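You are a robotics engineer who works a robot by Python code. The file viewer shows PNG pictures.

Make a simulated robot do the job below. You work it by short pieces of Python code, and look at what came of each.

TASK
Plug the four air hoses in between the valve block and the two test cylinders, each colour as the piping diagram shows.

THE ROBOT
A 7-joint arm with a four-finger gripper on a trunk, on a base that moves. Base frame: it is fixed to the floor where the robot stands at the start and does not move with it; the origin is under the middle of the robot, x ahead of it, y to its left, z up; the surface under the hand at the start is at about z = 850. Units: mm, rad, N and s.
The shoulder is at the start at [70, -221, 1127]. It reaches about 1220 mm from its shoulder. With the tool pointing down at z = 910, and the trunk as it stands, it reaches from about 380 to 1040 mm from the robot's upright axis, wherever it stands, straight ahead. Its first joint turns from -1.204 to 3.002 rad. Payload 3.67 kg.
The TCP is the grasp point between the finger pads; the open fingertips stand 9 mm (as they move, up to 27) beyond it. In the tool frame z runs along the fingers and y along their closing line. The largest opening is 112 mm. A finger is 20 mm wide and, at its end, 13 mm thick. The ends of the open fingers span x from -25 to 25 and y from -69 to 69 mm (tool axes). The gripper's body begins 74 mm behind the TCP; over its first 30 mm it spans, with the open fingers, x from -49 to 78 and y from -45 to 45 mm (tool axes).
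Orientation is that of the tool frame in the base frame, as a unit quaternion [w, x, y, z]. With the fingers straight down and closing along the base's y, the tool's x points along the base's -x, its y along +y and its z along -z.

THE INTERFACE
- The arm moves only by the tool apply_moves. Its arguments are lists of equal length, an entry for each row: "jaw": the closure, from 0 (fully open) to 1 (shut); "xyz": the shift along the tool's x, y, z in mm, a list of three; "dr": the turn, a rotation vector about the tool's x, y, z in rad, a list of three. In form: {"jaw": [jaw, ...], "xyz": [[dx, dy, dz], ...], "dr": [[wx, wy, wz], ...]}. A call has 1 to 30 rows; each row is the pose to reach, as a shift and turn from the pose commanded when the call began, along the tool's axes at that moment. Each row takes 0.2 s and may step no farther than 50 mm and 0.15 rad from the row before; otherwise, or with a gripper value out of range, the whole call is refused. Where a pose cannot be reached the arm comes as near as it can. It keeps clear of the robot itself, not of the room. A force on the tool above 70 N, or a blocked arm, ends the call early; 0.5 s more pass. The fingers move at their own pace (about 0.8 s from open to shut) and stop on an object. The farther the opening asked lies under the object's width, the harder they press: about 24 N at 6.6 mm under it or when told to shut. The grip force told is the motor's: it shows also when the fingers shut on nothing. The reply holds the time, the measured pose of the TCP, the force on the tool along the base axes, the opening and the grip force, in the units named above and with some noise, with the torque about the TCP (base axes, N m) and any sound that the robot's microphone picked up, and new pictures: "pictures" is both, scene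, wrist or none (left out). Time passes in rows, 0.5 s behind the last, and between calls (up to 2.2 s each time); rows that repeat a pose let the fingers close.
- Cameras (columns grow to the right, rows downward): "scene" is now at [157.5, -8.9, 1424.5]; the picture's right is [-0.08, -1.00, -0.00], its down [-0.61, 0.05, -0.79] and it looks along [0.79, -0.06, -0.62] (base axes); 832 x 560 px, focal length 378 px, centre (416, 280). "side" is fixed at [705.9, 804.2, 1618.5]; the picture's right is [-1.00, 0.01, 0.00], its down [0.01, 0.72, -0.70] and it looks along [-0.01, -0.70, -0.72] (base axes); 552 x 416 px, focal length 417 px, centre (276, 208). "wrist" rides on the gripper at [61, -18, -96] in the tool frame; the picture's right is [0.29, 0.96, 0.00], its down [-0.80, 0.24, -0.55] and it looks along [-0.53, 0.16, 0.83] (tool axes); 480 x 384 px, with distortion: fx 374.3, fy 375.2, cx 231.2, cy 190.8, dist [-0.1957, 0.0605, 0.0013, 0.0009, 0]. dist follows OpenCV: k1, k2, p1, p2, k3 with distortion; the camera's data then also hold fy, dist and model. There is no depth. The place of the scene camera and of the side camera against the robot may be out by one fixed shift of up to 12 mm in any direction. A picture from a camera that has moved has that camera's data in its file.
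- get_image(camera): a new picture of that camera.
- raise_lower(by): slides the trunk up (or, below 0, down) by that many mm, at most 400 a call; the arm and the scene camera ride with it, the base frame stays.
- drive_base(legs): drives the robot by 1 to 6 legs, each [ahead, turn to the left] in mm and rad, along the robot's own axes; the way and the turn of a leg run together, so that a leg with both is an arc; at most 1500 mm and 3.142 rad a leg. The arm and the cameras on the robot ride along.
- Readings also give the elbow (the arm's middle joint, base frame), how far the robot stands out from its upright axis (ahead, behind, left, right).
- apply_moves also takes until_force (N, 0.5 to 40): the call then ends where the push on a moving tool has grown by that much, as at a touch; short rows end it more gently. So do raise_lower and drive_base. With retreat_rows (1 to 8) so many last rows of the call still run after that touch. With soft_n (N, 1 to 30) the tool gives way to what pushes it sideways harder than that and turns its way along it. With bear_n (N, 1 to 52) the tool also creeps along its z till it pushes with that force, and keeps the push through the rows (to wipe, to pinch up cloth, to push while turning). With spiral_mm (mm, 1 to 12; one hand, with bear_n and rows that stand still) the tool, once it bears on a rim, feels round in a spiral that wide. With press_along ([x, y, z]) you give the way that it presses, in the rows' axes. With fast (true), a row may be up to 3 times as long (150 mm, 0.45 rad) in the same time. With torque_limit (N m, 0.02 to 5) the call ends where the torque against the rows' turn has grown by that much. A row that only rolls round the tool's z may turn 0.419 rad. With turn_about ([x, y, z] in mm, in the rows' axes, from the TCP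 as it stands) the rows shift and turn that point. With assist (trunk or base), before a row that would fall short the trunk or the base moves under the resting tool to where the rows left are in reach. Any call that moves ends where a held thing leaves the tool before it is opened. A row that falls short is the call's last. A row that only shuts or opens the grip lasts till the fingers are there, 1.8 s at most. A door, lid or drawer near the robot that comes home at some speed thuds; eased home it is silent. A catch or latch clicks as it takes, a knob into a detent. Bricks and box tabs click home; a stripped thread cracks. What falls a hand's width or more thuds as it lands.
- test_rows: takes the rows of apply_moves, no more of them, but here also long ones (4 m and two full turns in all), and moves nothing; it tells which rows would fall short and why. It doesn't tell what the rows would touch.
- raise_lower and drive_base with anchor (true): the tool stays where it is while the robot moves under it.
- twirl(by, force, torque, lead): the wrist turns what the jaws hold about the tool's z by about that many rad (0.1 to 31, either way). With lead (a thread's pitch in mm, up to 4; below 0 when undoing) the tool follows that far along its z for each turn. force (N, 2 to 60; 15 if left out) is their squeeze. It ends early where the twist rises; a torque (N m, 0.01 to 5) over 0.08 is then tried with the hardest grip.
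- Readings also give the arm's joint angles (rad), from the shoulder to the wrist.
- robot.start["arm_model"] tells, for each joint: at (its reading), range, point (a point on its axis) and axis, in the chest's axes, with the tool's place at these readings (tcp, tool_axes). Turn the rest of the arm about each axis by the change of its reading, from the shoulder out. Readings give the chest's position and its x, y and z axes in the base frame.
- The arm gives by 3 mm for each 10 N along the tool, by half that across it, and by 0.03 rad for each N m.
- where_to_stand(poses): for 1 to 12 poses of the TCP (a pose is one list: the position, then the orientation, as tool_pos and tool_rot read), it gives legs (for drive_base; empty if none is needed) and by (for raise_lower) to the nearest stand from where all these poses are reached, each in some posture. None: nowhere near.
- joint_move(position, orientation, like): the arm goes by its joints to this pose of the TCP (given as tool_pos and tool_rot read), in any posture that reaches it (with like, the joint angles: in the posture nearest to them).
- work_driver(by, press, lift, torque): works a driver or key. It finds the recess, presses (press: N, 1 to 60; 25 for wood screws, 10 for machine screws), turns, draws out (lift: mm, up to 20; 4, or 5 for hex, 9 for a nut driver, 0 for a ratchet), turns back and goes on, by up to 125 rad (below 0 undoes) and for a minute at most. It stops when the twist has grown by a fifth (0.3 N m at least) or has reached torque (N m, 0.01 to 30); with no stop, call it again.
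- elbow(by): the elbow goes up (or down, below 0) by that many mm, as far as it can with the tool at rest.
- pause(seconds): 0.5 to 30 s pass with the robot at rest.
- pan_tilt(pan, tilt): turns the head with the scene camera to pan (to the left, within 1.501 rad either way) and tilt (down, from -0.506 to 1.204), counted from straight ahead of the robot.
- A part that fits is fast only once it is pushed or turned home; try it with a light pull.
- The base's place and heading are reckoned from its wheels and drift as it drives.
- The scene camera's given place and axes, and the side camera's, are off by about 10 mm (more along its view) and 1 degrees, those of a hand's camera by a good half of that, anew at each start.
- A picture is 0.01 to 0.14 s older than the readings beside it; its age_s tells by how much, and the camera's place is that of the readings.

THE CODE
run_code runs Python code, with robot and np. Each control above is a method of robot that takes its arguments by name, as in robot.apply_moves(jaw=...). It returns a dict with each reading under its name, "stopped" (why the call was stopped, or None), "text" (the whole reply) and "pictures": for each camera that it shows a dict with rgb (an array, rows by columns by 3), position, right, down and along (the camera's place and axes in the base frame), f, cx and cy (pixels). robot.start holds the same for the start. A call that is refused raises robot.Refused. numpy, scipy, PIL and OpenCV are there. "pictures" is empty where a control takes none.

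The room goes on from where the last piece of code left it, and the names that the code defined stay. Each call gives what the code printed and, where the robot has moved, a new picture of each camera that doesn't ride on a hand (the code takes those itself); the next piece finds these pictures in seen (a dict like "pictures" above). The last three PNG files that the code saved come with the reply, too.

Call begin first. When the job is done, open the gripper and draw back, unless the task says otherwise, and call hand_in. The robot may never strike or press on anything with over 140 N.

Request:
begin()

```text
The code runs in /workdir/runs/start0.
time: 0.0
tool_pos: [646.1, -57.8, 1215.7]
tool_rot: [0.0, -0.001, 1.0, 0.0]
contact_force: [-0.4, 0.1, -1.0]
ft_torque: [0.02, -0.01, 0.0]
gripper_width: 112.3
finger_force: 0.1
joint angles: [2.904, -0.019, 0.309, 1.813, -0.061, -1.096, 0.333]
elbow: [229.4, -199.6, 1621.7]
trunk travel left (down, up): [-575.0, 265.0]
robot x, y, heading: [-0.4, 3.6, -0.001]
stands out: [708.0, 280.0, 300.0, 300.0]
chest position: [-0.1, 0.6, 1126.5]
chest axes: [[1.0, 0.0, -0.0001], [0.0, 1.0, 0.0002], [0.0001, -0.0002, 1.0]]
head pan, tilt: [-0.08, 0.663]
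at 0 s; pictures: scene, side
```

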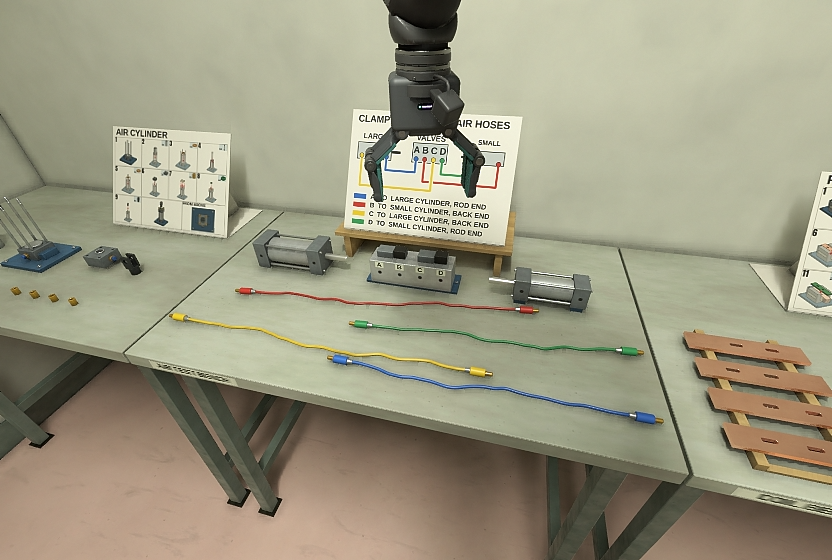

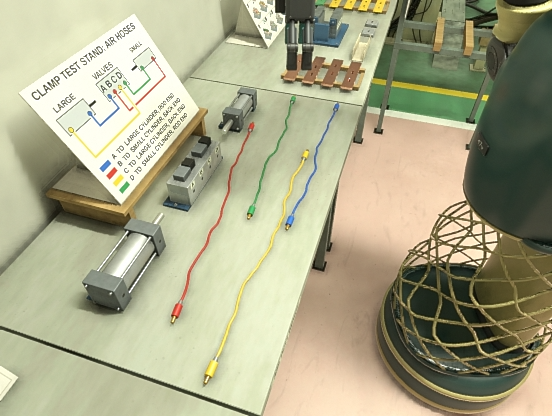

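```python
from PIL import Image
import cv2
s=robot.start
print({k:(v if k not in('pictures','text') else None) for k,v in s.items()})
for c,p in s['pictures'].items():
    print(c,{k:v for k,v in p.items() if k!='rgb'})
im=Image.fromarray(s['pictures']['scene']['rgb'])
im.crop((230,90,630,330)).resize((1600,960),Image.LANCZOS).save('a.png')
w=robot.get_image(camera='wrist')
print(w.keys()); p=w['pictures']['wrist']; print({k:v for k,v in p.items() if k!='rgb'})
Image.fromarray(p['rgb']).resize((960,768),Image.LANCZOS).save('b.png')
Image.fromarray(s['pictures']['side']['rgb']).crop((0,0,380,400)).resize((1140,1200),Image.LANCZOS).save('c.png')
```

```text
{'stopped': None, 'text': None, 'time': 0.0, 'tool_pos': [646.1, -57.8, 1215.7], 'tool_rot': [0.0, -0.001, 1.0, 0.0], 'contact_force': [-0.4, 0.1, -1.0], 'ft_torque': [0.02, -0.01, 0.0], 'gripper_width': 112.3, 'finger_force': 0.1, 'joint angles': [2.904, -0.019, 0.309, 1.813, -0.061, -1.096, 0.333], 'elbow': [229.4, -199.6, 1621.7], 'trunk travel left (down, up)': [-575.0, 265.0], 'robot x, y, heading': [-0.4, 3.6, -0.001], 'stands out': [708.0, 280.0, 300.0, 300.0], 'chest position': [-0.1, 0.6, 1126.5], 'chest axes': [[1.0, 0.0, -0.0001], [0.0, 1.0, 0.0002], [0.0001, -0.0002, 1.0]], 'head pan, tilt': [-0.08, 0.663], 'pictures': None, 'arm_model': {'at': [2.90353, -0.01833, 0.30892, 1.8134, -0.06161, -1.09642, 0.33283], 'range': [[-1.15192, 2.96706], [-0.40143, 2.56563], [-2.56563, 2.56563], [0.03491, 2.51327], [-2.86234, 2.86234], [-2.00713, 2.00713], [-3.00197, 3.00197]], 'point': [[69.8, -135.9, 0.1], [69.8, -221.2, 0.1], [106.6, -218.3, 151.7], [226.2, -200.5, 497.0], [371.9, -152.5, 459.3], [646.3, -57.7, 310.2], [646.3, -57.7, 255.2]], 'axis': [[0.0, -1.0, 0.0002], [0.9718, 0.0, -0.2358], [0.2357, 0.0186, 0.9716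], [-0.2996, 0.9525, 0.0545], [0.8408, 0.2906, -0.4568], [0.3268, -0.9451, 0.0003], [0.0002, -0.0003, -1.0]], 'slides': [False, False, False, False, False, False, False], 'tcp': [646.3, -57.7, 88.7], 'tool_axes': [[-1.0, -0.0001, -0.0002], [-0.0001, 1.0, -0.0003], [0.0002, -0.0003, -1.0]]}}
scene {'position': array([ 157.5,   -8.9, 1424.5]), 'right': array([-7.980e-02, -9.968e-01, -2.000e-04]), 'down': array([-0.614 ,  0.0493, -0.7878]), 'along': array([ 0.7853, -0.0627, -0.616 ]), 'f': 378.5, 'cx': 416.0, 'cy': 280.0, 'age_s': 0.03}
wrist {'position': array([ 585.4,  -76.5, 1312.8]), 'right': array([-0.288 ,  0.9577,  0.0015]), 'down': array([0.7973, 0.2389, 0.5542]), 'along': array([ 0.5303,  0.1608, -0.8324]), 'f': 374.3, 'cx': 231.2, 'cy': 190.8, 'fy': 375.2, 'dist': array([-0.1957,  0.0605,  0.0013,  0.0009,  0.    ]), 'model': 'radial', 'age_s': 0.028}
side {'position': array([ 705.9,  804.2, 1618.5]), 'right': array([-1.    ,  0.0075,  0.    ]), 'down': array([ 0.0054,  0.7161, -0.698 ]), 'along': array([-0.0053, -0.698 , -0.7161]), 'f': 417.1, 'cx': 276.0, 'cy': 208.0, 'age_s': 0.055}
dict_keys(['stopped', 'text', 'taken', 'pictures'])
{'position': array([ 585.4,  -76.5, 1312.8]), 'right': array([-0.288 ,  0.9577,  0.0015]), 'down': array([0.7973, 0.2389, 0.5542]), 'along': array([ 0.5303,  0.1608, -0.8324]), 'f': 374.3, 'cx': 231.2, 'cy': 190.8, 'fy': 375.2, 'dist': array([-0.1957,  0.0605,  0.0013,  0.0009,  0.    ]), 'model': 'radial', 'age_s': 0.028}
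at 0 s; pictures: a.png, b.png, c.png
```

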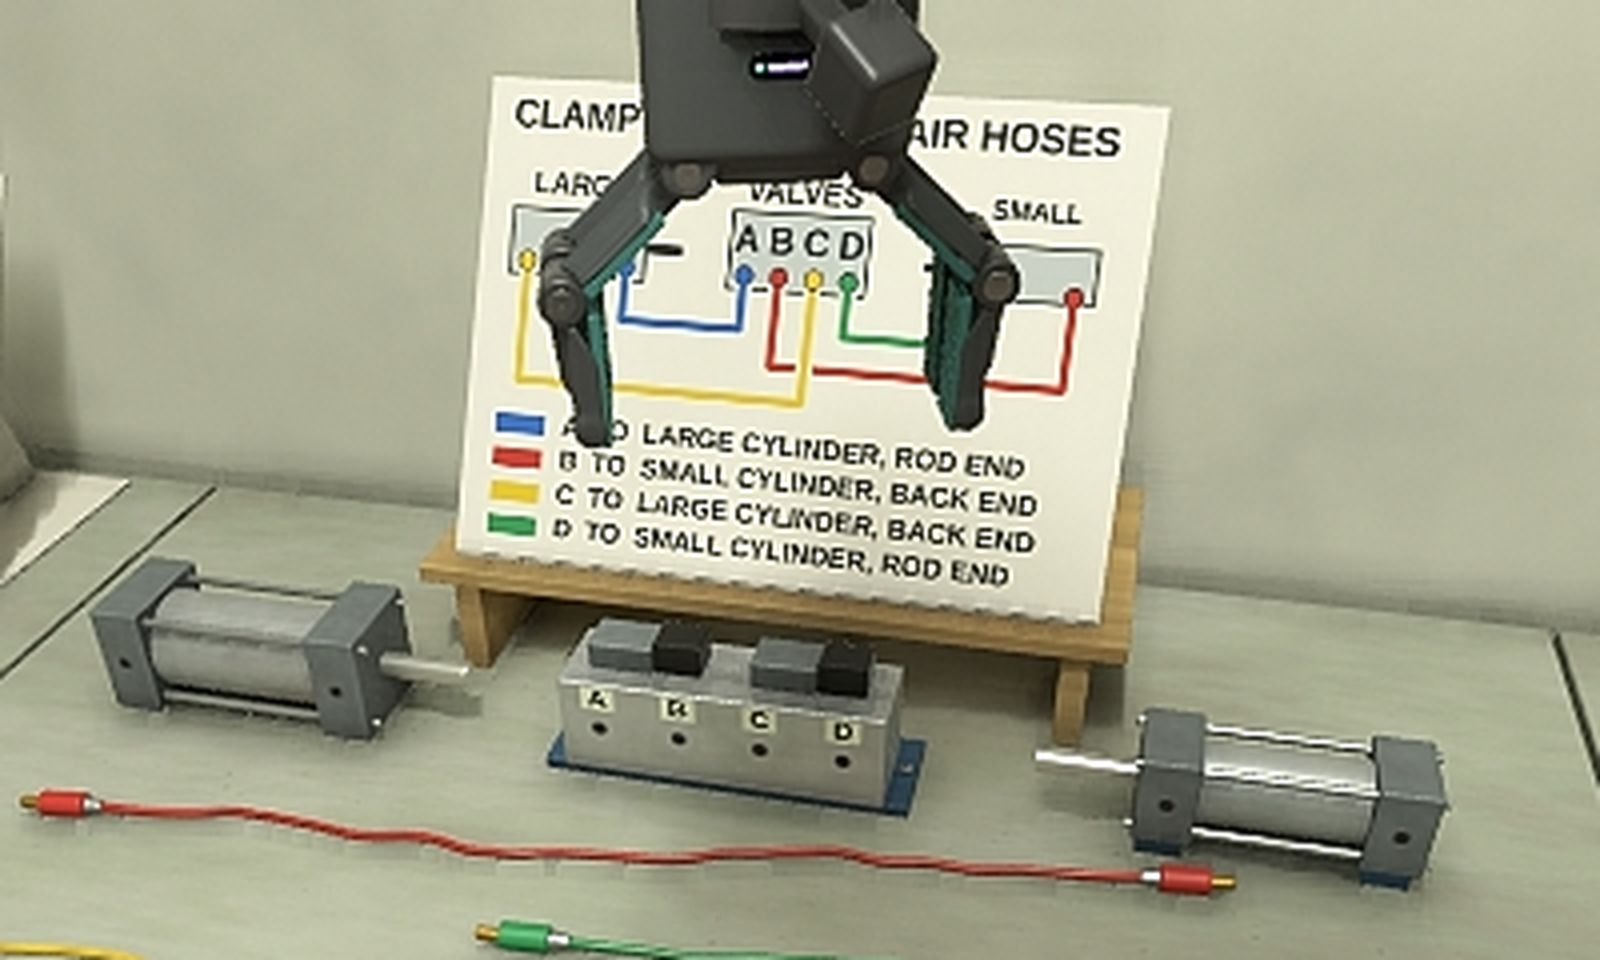

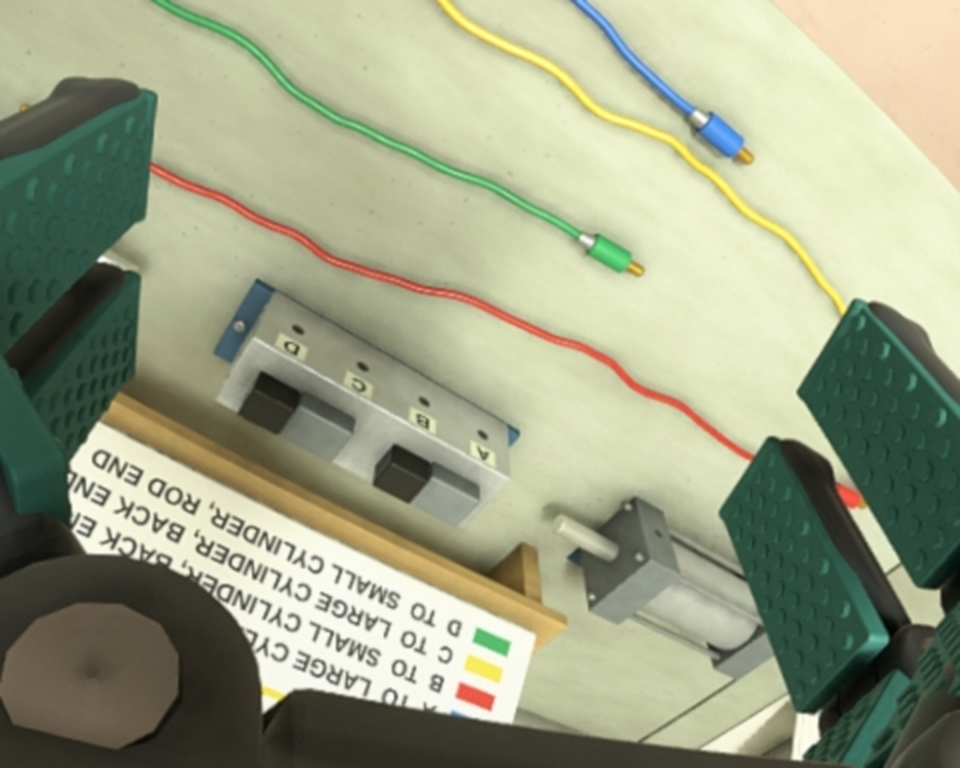

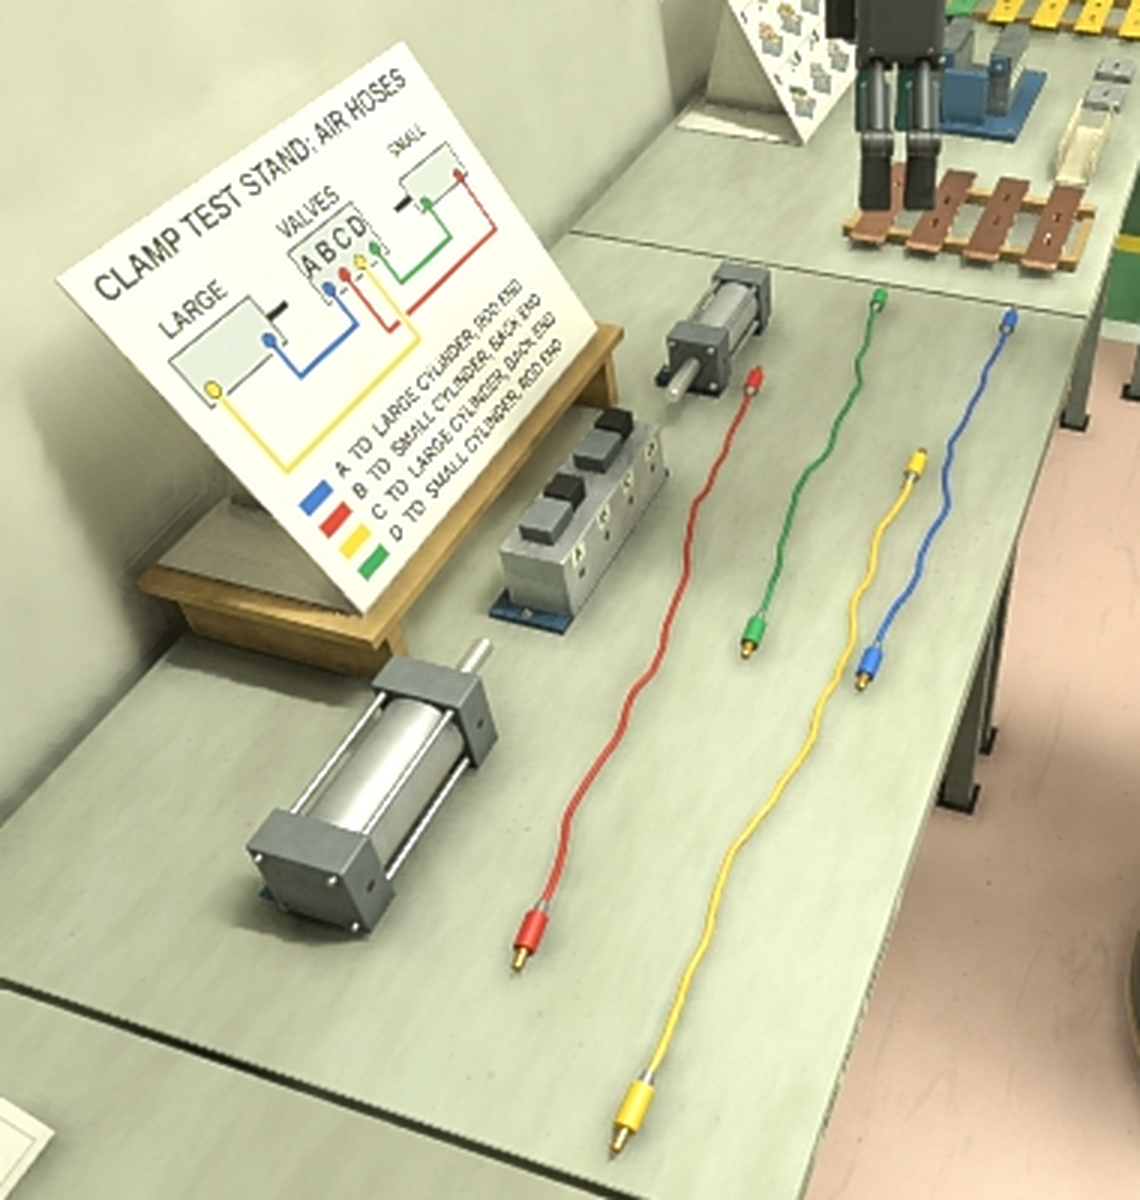

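```python
from scipy.spatial.transform import Rotation as Rot
import time
np.set_printoptions(precision=2,suppress=True,linewidth=160)
def ray(p,u,v):
    if 'dist' in p:
        K=np.array([[p['f'],0,p['cx']],[0,p['fy'],p['cy']],[0,0,1]])
        x,y=cv2.undistortPointsIter(np.array([[[u,v]]],float),K,np.array(p['dist']),None,None,(3,100,1e-9))[0,0]
    else:
        x=(u-p['cx'])/p['f'];y=(v-p['cy'])/p['f']
    d=p['along']+x*p['right']+y*p['down']
    return np.array(p['position'],float),d/np.linalg.norm(d)
def onz(p,u,v,z):
    o,d=ray(p,u,v);return o+d*(z-o[2])/d[2]
def proj(p,X):
    X=np.atleast_2d(X)-p['position']
    x=X@p['right']/(X@p['along']);y=X@p['down']/(X@p['along'])
    if 'dist' in p:
        k1,k2,p1,p2,k3=p['dist'];r2=x*x+y*y;g=1+k1*r2+k2*r2*r2
        x,y=x*g+2*p1*x*y+p2*(r2+2*x*x),y*g+p1*(r2+2*y*y)+2*p2*x*y
    return np.stack([p['cx']+p['f']*x,p['cy']+p.get('fy',p['f'])*y],1)
def tri(rays):
    A=np.zeros((3,3));b=np.zeros(3)
    for o,d in rays:
        M=np.eye(3)-np.outer(d,d);A+=M;b+=M@o
    X=np.linalg.solve(A,b)
    return X,[float(np.linalg.norm(np.cross(X-o,d))) for o,d in rays]
S0=s['pictures']['scene'];D0=s['pictures']['side'];W0=p
def sc(u,v): return ray(S0,230+u/4-.375,90+v/4-.375)
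def sd(u,v): return ray(D0,u/3-.33,v/3-.33)
def wr(u,v): return ray(W0,u/2-.25,v/2-.25)
print('A',tri([sc(599,728),sd(583,572),wr(483,435)]))
print('B',tri([sc(679,738),sd(607,539),wr(424,401)]))
print('C',tri([sc(759,750),sd(632,503),wr(362,366)]))
print('D',tri([sc(842,761),sd(654,470),wr(297,329)]))
print('Lb',tri([sc(124,663),sd(371,885)]))
print('Lr',tri([sc(335,691),sd(480,723),wr(657,519)]))
print('Sr',tri([sc(1165,805),sd(727,371)]))
print('Sb',tri([sc(1402,838),sd(767,305)]))
print('gl',tri([sc(524,936),sd(754,631),wr(609,253)]))
for n,(u,v) in dict(rl=(245,291),rr=(526,310),gl=(361,324),gr=(630,351),yl=(179,317),yr=(479,372),bl=(341,360),br=(646,418),e1=(128,356),e2=(688,476)).items():
    print(n,onz(S0,u,v,858))
```

```text
A (array([904.15,  26.36, 878.77]), [8.460692244225159, 8.593819823034657, 8.651931417694076])
B (array([890.66, -21.57, 875.32]), [6.810450271482681, 7.001643928556279, 8.16936948007141])
C (array([873.93, -69.75, 875.77]), [5.805276858529826, 6.770162195641573, 7.166475641079356])
D (array([ 858.58, -118.32,  875.2 ]), [4.747923022512148, 6.4968975505944995, 6.7395899231956236])
Lb (array([1015.65,  328.92,  866.82]), [7.137835480647504, 7.137835480647577])
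Lr (array([957.36, 191.88, 875.38]), [6.535343747399627, 12.68442507604702, 11.977862855163364])
Sr (array([ 804.99, -301.5 ,  867.84]), [1.7422442256838981, 1.7422442256838717])
Sb (array([ 765.88, -425.09,  869.39]), [0.558752770746617, 0.5587527707463318])
gl (array([755.74,  68.74, 850.58]), [7.75388627902461, 9.431438715060573, 9.129479881561348])
rl [870.06 336.13 858.  ]
rr [ 753.18 -299.86  858.  ]
gl [738.39  61.46 858.  ]
gr [ 621.   -466.49  858.  ]
yl [791.34 454.08 858.  ]
yr [ 594.4  -160.87  858.  ]
bl [643.54  96.25 858.  ]
br [ 479.17 -416.8   858.  ]
e1 [686.46 507.56 858.  ]
e2 [ 384.3  -425.71  858.  ]
at 0 s; pictures: none, as the robot has not moved
```

```python
r=robot.pan_tilt(pan=1.1,tilt=0.9)
Image.fromarray(r['pictures']['scene']['rgb']).save('a.png')
r=robot.pan_tilt(pan=0.0,tilt=0.75)
print(r['text'])
```

```text
time: 3.5
tool_pos: [646.0, -57.8, 1215.7]
tool_rot: [0.0, -0.001, 1.0, 0.0]
contact_force: [-0.8, 0.0, 0.4]
ft_torque: [0.01, -0.02, 0.02]
gripper_width: 112.3
finger_force: 0.1
joint angles: [2.904, -0.019, 0.309, 1.813, -0.061, -1.096, 0.333]
elbow: [229.4, -199.6, 1621.7]
trunk travel left (down, up): [-575.0, 265.0]
robot x, y, heading: [-0.4, 3.6, -0.001]
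stands out: [708.0, 280.0, 300.0, 300.0]
chest position: [-0.1, 0.6, 1126.5]
chest axes: [[1.0, 0.0, -0.0001], [0.0, 1.0, 0.0002], [0.0001, -0.0002, 1.0]]
head pan, tilt: [0.002, 0.749]
at 4 s; pictures: scene, side, a.png
```

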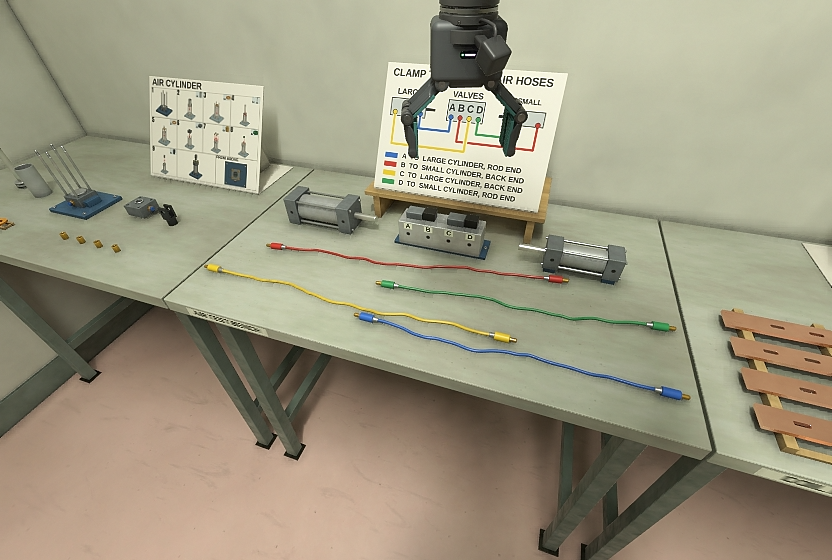

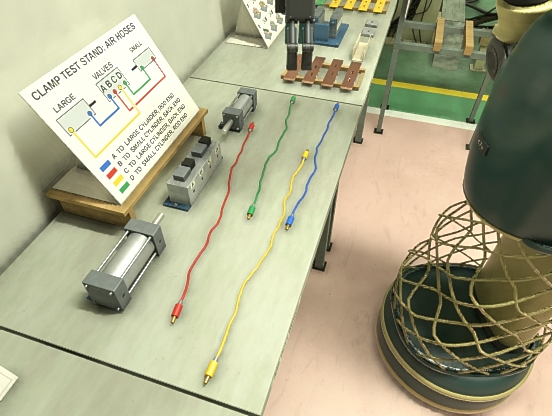

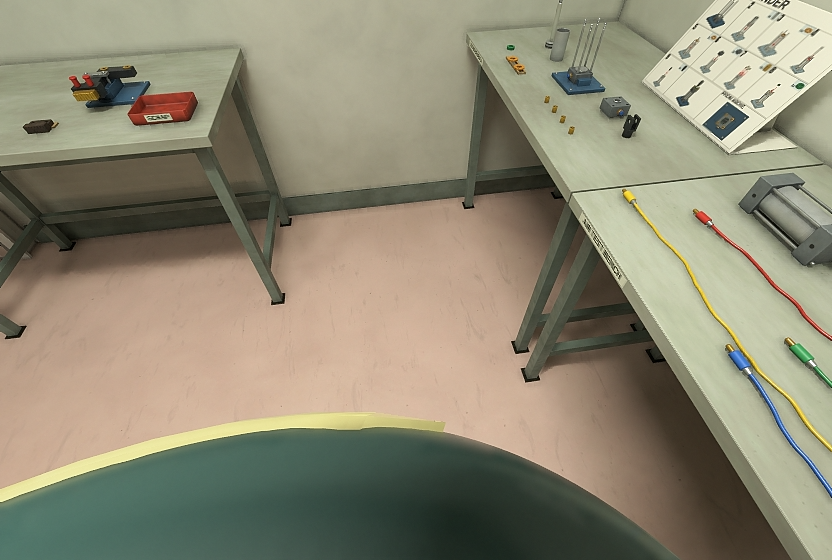

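```python
r=robot.drive_base(legs=[[0,1.02],[335,0],[0,-1.335]])
print(r['text'])
```

```text
time: 11.7
tool_pos: [775.0, 28.6, 1215.8]
tool_rot: [0.0, 0.156, 0.988, -0.001]
contact_force: [-0.2, 0.4, -0.3]
ft_torque: [0.0, -0.02, 0.0]
gripper_width: 112.3
finger_force: 0.0
joint angles: [2.902, -0.017, 0.309, 1.813, -0.061, -1.096, 0.332]
elbow: [329.7, 26.1, 1624.3]
trunk travel left (down, up): [-575.0, 265.0]
robot x, y, heading: [177.1, 284.0, -0.31]
stands out: [708.0, 280.0, 300.0, 300.0]
chest position: [178.4, 283.6, 1126.7]
chest axes: [[0.9513, -0.3083, -0.0002], [0.3083, 0.9513, 0.0], [0.0002, 0.0, 1.0]]
head pan, tilt: [0.002, 0.749]
at 12 s; pictures: scene, side
```

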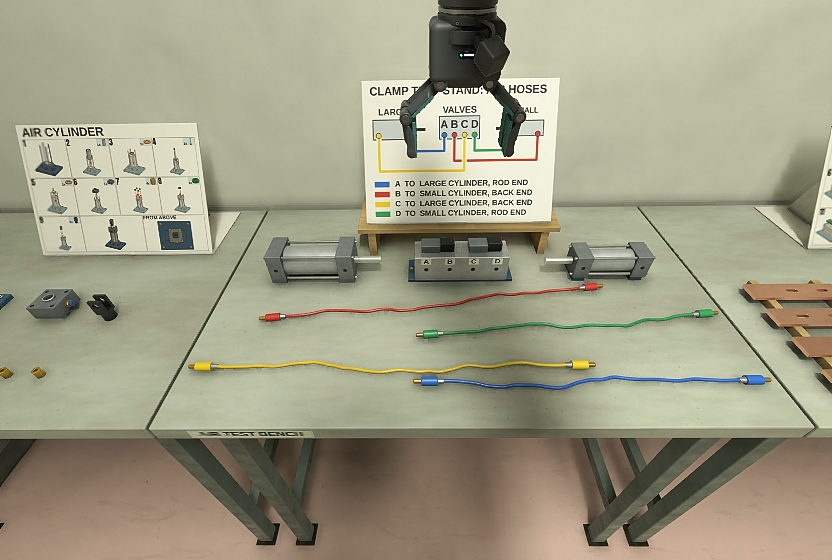

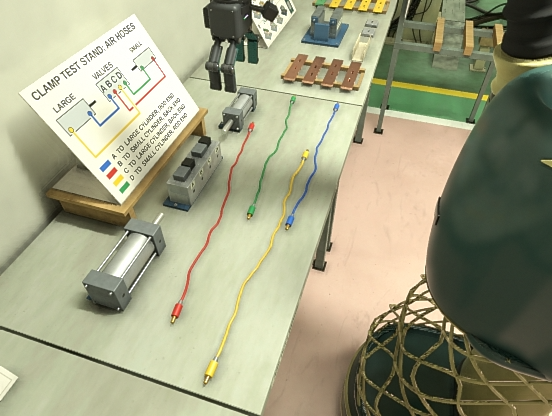

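```python
TH=-0.3134
RW=Rot.from_euler('z',TH).as_matrix()   # work->base
def toW(X): return np.asarray(X,float)@RW
def toB(X): return np.asarray(X,float)@RW.T
R0=np.array([[-1,0,0],[0,1,0],[0,0,-1.]])
def ori(yaw=0,pitch=0,roll=0):
    return Rot.from_euler('z',yaw,degrees=True).as_matrix()@Rot.from_euler('x',roll,degrees=True).as_matrix()@Rot.from_euler('y',-pitch,degrees=True).as_matrix()@R0
def qR(q): return Rot.from_quat([q[1],q[2],q[3],q[0]]).as_matrix()
def Rq(R):
    q=Rot.from_matrix(R).as_quat();return [float(q[3]),float(q[0]),float(q[1]),float(q[2])]
ST={'r':r,'jaw':0.0}
def pose(r=None):
    r=r or ST['r']; return toW(r['tool_pos']),RW.T@qR(r['tool_rot'])
def ypr(R):
    a=Rot.from_matrix(R@R0.T).as_euler('ZXY',degrees=True);return np.array([a[0],-a[2],a[1]])
def show(r=None):
    r=r or ST['r'];P,R=pose(r)
    print('t',r['time'],'P',P,'ypr',ypr(R),'F',toW(r['contact_force']),'T',toW(r['ft_torque']),'w',r['gripper_width'],'ff',r['finger_force'],'q',r['joint angles'],'stop',r['stopped'])
    ex=[l for l in r['text'].split('\n') if l.split(':')[0] not in ('time','tool_pos','tool_rot','contact_force','ft_torque','gripper_width','finger_force','joint angles','elbow','trunk travel left (down, up)','robot x, y, heading','stands out','chest position','chest axes','head pan, tilt')]
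    if ex: print('   >>',ex)
def mkrows(wps,step=40,astep=0.12,start=None):
    P0,Rs=start or pose();Pp,Rp=P0,Rs;xyz=[];dr=[]
    for P,R in wps:
        P=np.asarray(P,float)
        rv=Rot.from_matrix(Rp.T@R).as_rotvec()
        n=max(1,int(np.ceil(np.linalg.norm(P-Pp)/step)),int(np.ceil(np.linalg.norm(rv)/astep)))
        for i in range(1,n+1):
            Pi=Pp+(P-Pp)*i/n;Ri=Rp@Rot.from_rotvec(rv*i/n).as_matrix()
            xyz.append((Rs.T@(Pi-P0)).tolist());dr.append(Rot.from_matrix(Rs.T@Ri).as_rotvec().tolist())
        Pp,Rp=P,R
    return xyz,dr
def test(wps):
    xyz,dr=mkrows(wps,step=400,astep=0.8)
    return robot.test_rows(jaw=[0]*len(xyz),xyz=xyz,dr=dr)['text']
def camW(p):
    q=dict(p)
    for k in('position','right','down','along'): q[k]=toW(p[k])
    return q
S=camW(seen['scene'])
for n,(u,v) in dict(rl=(273,317),rr=(591,287),gl=(430,334),gr=(705,314),yl=(202,366),yr=(580,365),bl=(429,381),br=(754,380),e1=(147,428),e2=(813,428)).items():
    print(n,onz(S,u,v,858))
show()
for n,P,y in [('Lb',(835,626,885),0),('Sb',(830,-168,885),0),('yl',(613,670,865),90),('br',(584,-245,865),-90),('bl',(584,290,865),90),('yr',(615,30,865),-90),('gr',(734,-250,865),-90),('rl',(724,588,865),90)]:
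    print(n,test([(P,ori(y))]))
```

```text
rl [726.74 605.13 858.  ]
rr [812.32 -45.23 858.  ]
gl [684.97 299.14 858.  ]
gr [ 736.1  -244.14  858.  ]
yl [613.53 697.01 858.  ]
yr [616.75  39.71 858.  ]
bl [584.5  303.36 858.  ]
br [ 587.39 -243.79  858.  ]
e1 [502.15 734.45 858.  ]
e2 [ 503.94 -279.16  858.  ]
t 11.7 P [ 728.43  266.14 1215.8 ] ypr [ 0.01  0.02 -0.11] F [-0.31  0.32 -0.3 ] T [ 0.01 -0.02  0.  ] w 112.3 ff 0.0 q [2.902, -0.017, 0.309, 1.813, -0.061, -1.096, 0.332] stop None
Lb every row is in reach
Sb every row is in reach
yl every row is in reach
br every row is in reach
bl every row is in reach
yr every row is in reach
gr every row is in reach
rl every row is in reach
at 12 s; pictures: scene, side
```

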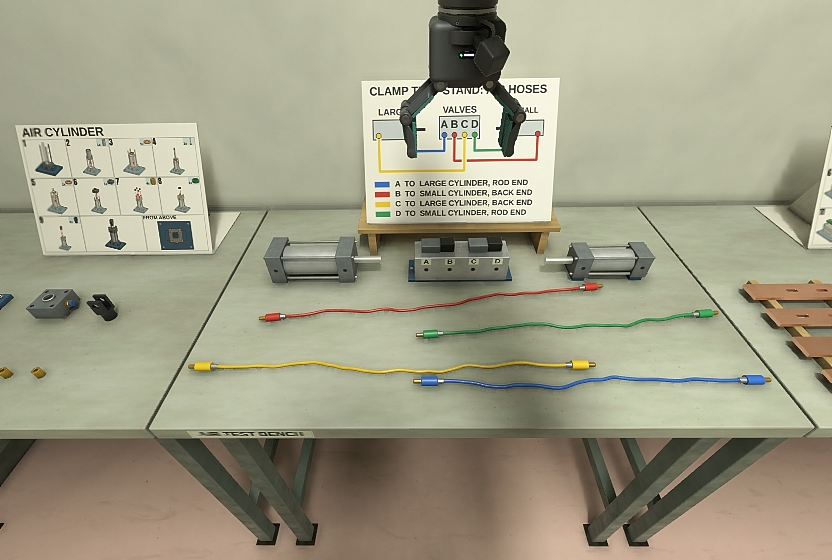

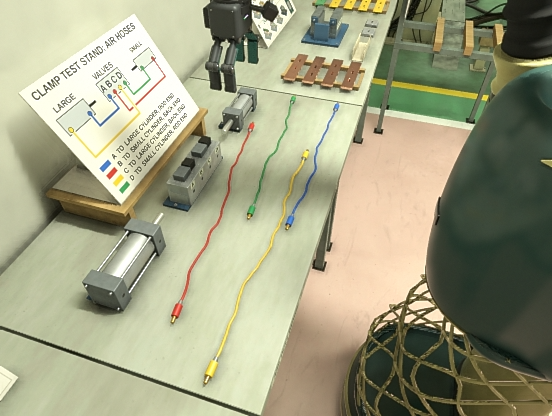

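```python
def run(xyz,dr,jaw=None,**kw):
    if jaw is None: jaw=ST['jaw']
    ST['jaw']=jaw
    r=robot.apply_moves(jaw=[jaw]*len(xyz),xyz=xyz,dr=dr,**kw);ST['r']=r;return r
def go(P,R=None,jaw=None,step=35,astep=0.12,hold=1,**kw):
    if R is None: R=pose()[1]
    for it in range(5):
        xyz,dr=mkrows([(P,R)],step,astep)
        if len(xyz)+hold>30:
            r=run(xyz[:28],dr[:28],jaw,**kw)
            if r['stopped']: show();raise RuntimeError(r['stopped'])
            continue
        r=run(xyz+[xyz[-1]]*hold,dr+[dr[-1]]*hold,jaw,**kw);break
    if r['stopped'] and 'until_force' not in kw: show();raise RuntimeError(r['stopped'])
    return r
def setjaw(j,n=2):
    return run([[0,0,0]]*n,[[0,0,0]]*n,j)
V={}
def snap(name,save=None,k=2):
    r=robot.pause(seconds=0.5);ST['r']=r
    p=camW(robot.get_image(camera='wrist')['pictures']['wrist'])
    p['P'],p['R']=pose();V[name]=p
    if save: Image.fromarray(p['rgb']).resize((480*k,384*k),Image.BICUBIC).save(save)
    return p
def mont(names,fn,cols=2,k=2):
    rows=(len(names)+cols-1)//cols
    M=Image.new('RGB',(int(480*k)*cols,int(384*k)*rows))
    for i,n in enumerate(names):
        M.paste(Image.fromarray(V[n]['rgb']).resize((int(480*k),int(384*k)),Image.BICUBIC),((i%cols)*int(480*k),(i//cols)*int(384*k)))
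    M.save(fn)
go((760,240,1000),ori(0,0));show();snap('v0')
go((790,240,935),ori(0,15));show();snap('v1')
go((770,170,940),ori(30,15));show();snap('v2')
go((770,310,940),ori(-40,15));show();snap('v3')
mont(['v0','v1','v2','v3'],'a.png')
```

```text
t 13.7 P [ 759.88  241.43 1000.1 ] ypr [ 0.01  0.02 -0.11] F [ 0.72 -0.61 -1.5 ] T [-0.03  0.01  0.01] w 112.3 ff 0.0 q [2.634, -0.058, 0.234, 1.93, -0.099, -0.705, 0.309] stop None
   >> ["joints allow a turn about the tool's z of: [0.873, -4.189]"]
t 15.4 P [788.74 239.95 934.2 ] ypr [-0.   14.97  0.27] F [-0.19  0.25  0.2 ] T [-0.02 -0.02 -0.01] w 112.3 ff 0.1 q [2.574, -0.145, 0.182, 2.016, -0.122, -0.29, 0.347] stop None
   >> ["joints allow a turn about the tool's z of: [0.873, -4.189]"]
t 17.5 P [770.59 167.84 939.2 ] ypr [30.13 15.15  0.12] F [-0.22 -0.28 -0.1 ] T [0.01 0.01 0.  ] w 112.3 ff 0.1 q [2.573, 0.169, 0.194, 2.08, -0.422, -0.304, -0.087] stop None
   >> ["joints allow a turn about the tool's z of: [2.967, -3.665]"]
t 22.3 P [769.56 313.42 941.2 ] ypr [-40.08  14.97   0.02] F [ 0.22 -0.03  0.4 ] T [ 0.   -0.01  0.  ] w 112.3 ff 0.0 q [2.519, -0.096, 0.438, 1.943, -0.771, -0.609, 1.749] stop None
   >> ["joints allow a turn about the tool's z of: [0.873, -5.061]"]
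at 23 s; pictures: scene, side, a.png
```

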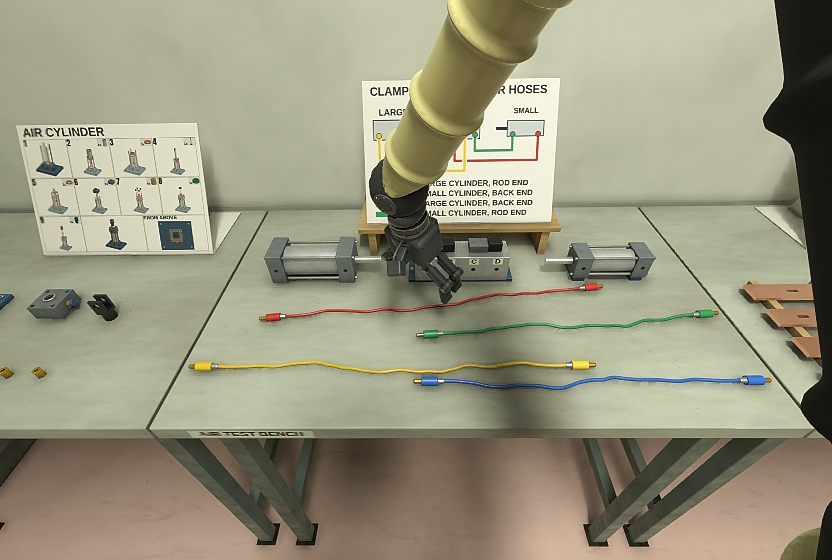

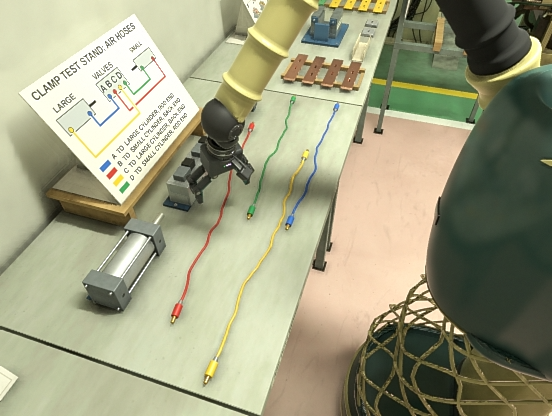

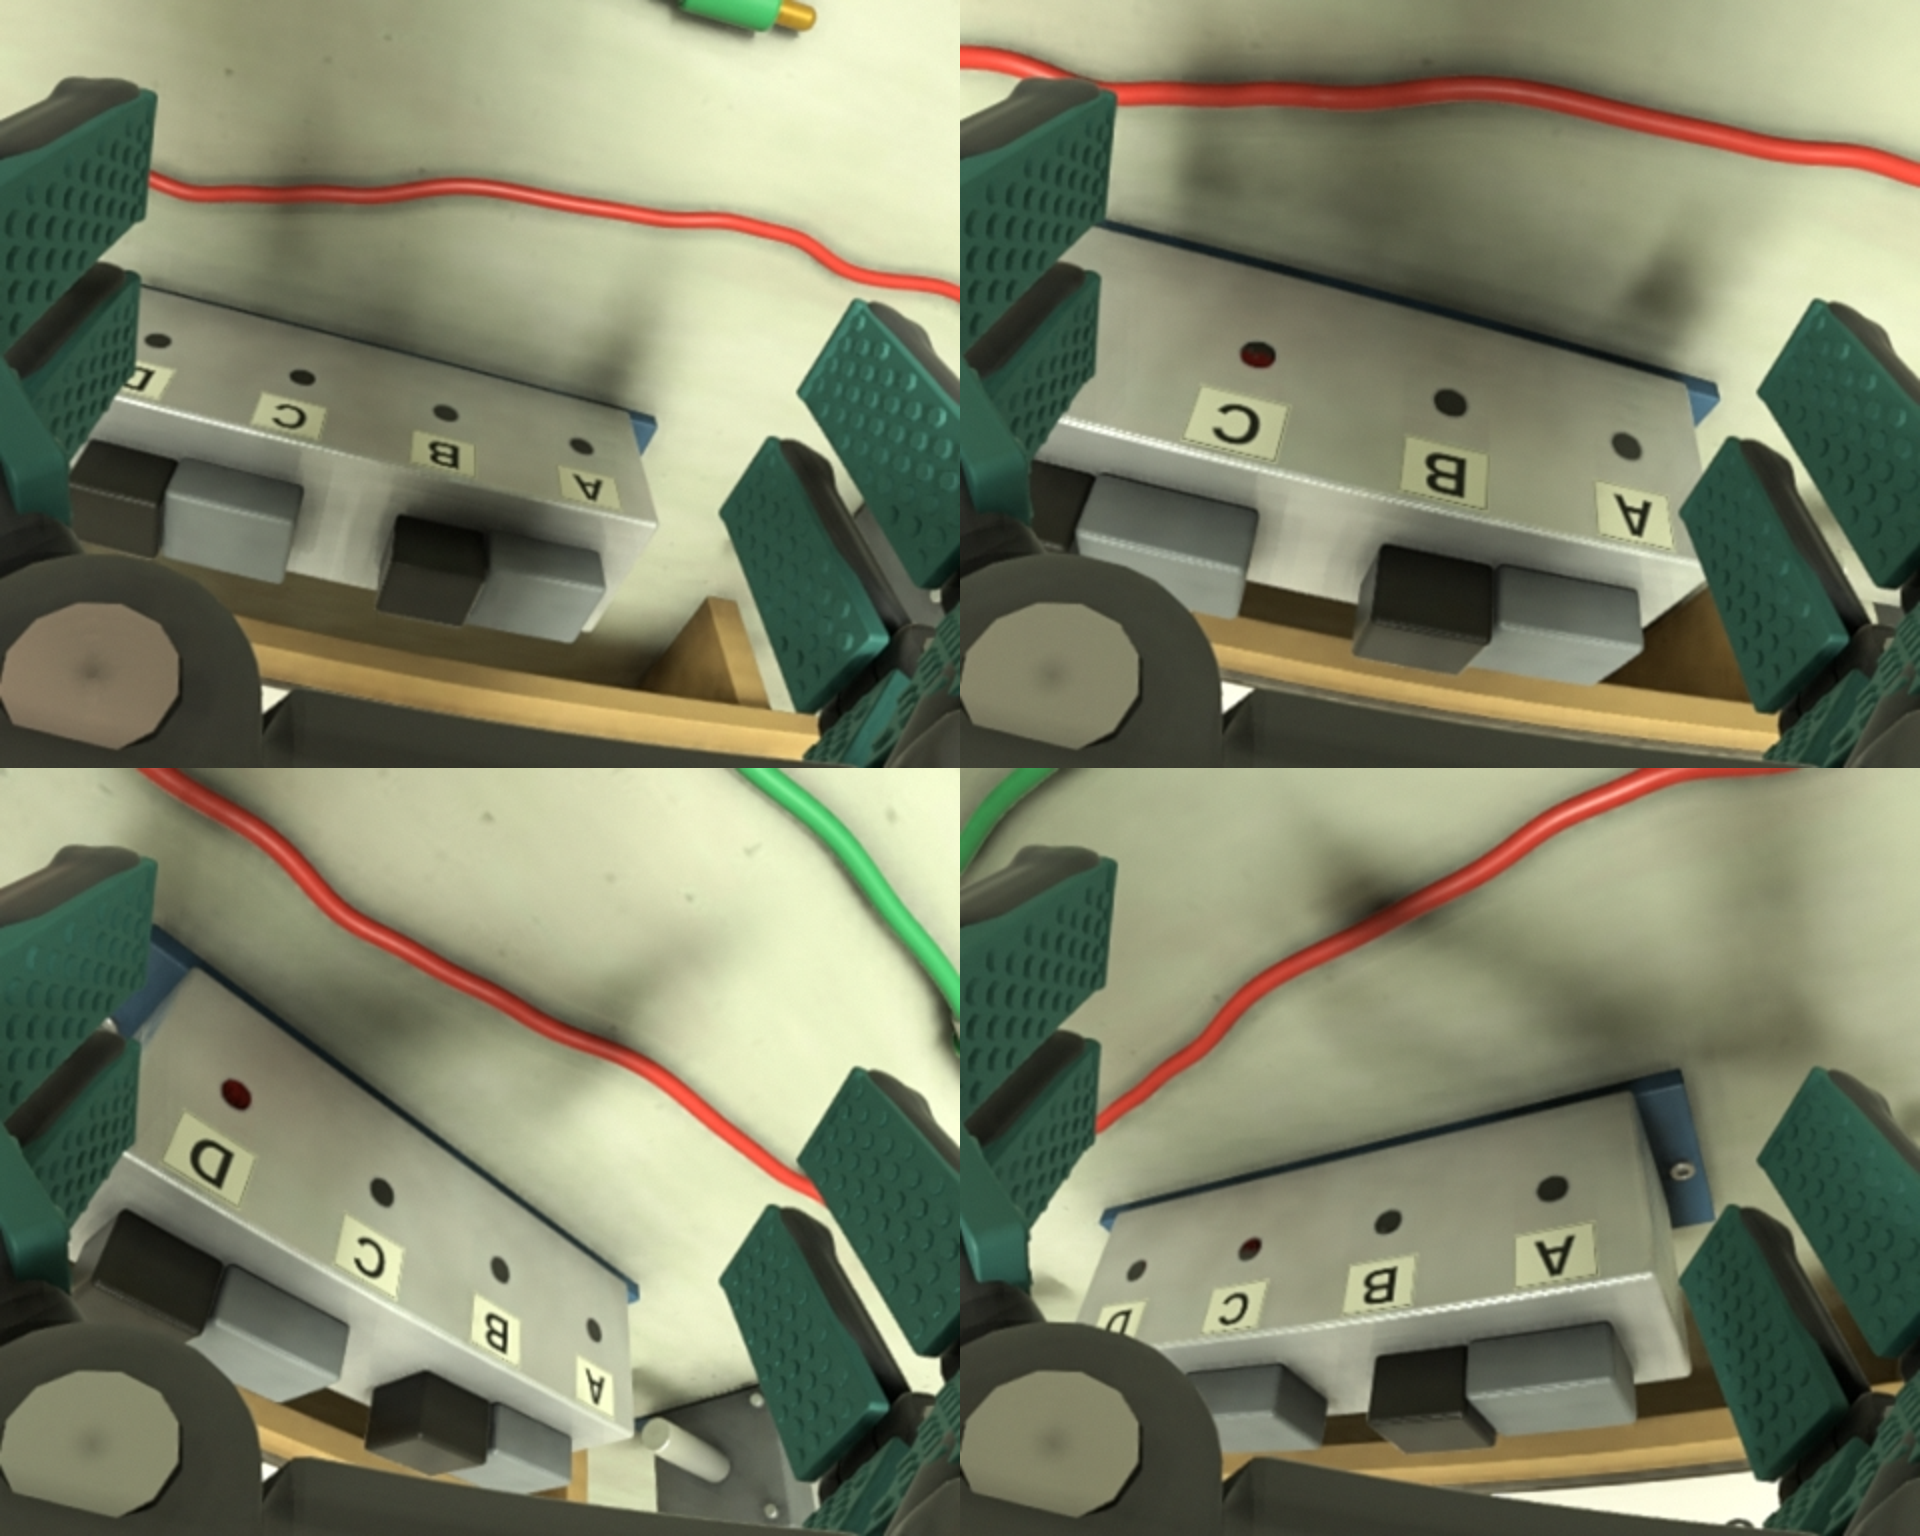

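```python
go((780,240,915),ori(0,45));show();snap('v4')
go((790,250,990),ori(-60,0));show();snap('v5')
go((790,200,990),ori(55,0));show();snap('v6')
go((700,220,960),ori(10,30));show();snap('v7')
mont(['v4','v5','v6','v7'],'a.png')
```

```text
t 26.1 P [780.22 238.35 913.5 ] ypr [ 0.11 44.78 -0.12] F [0.38 0.12 0.4 ] T [-0.02  0.    0.  ] w 112.3 ff 0.0 q [2.372, 0.262, 0.499, 2.258, -2.409, -0.813, 2.334] stop None
   >> ["joints allow a turn about the tool's z of: [2.094, -6.109]"]
t 29.2 P [789.43 249.85 992.9 ] ypr [-59.95  -0.32   0.03] F [-0.54 -0.28  0.3 ] T [ 0.01 -0.02 -0.01] w 112.3 ff 0.1 q [2.363, 0.37, 0.682, 1.85, -0.873, -0.984, 1.965] stop None
   >> ["joints allow a turn about the tool's z of: [1.92, -5.236]"]
t 33.7 P [789.85 198.9  987.8 ] ypr [55.04 -0.07 -0.22] F [-0.1  -0.03  0.5 ] T [-0.01 -0.01  0.  ] w 112.3 ff 0.1 q [2.178, 0.618, 0.944, 1.88, -1.161, -1.22, 0.073] stop None
   >> ["joints allow a turn about the tool's z of: [4.014, -3.142]"]
t 36.4 P [701.02 220.67 961.  ] ypr [10.11 29.97 -0.04] F [-0.85  0.99  0.2 ] T [-0.   -0.03 -0.02] w 112.3 ff 0.1 q [2.293, 0.684, 0.826, 2.358, -1.932, -0.948, 1.564] stop None
   >> ["joints allow a turn about the tool's z of: [1.571, -5.76]"]
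at 37 s; pictures: scene, side, a.png
```

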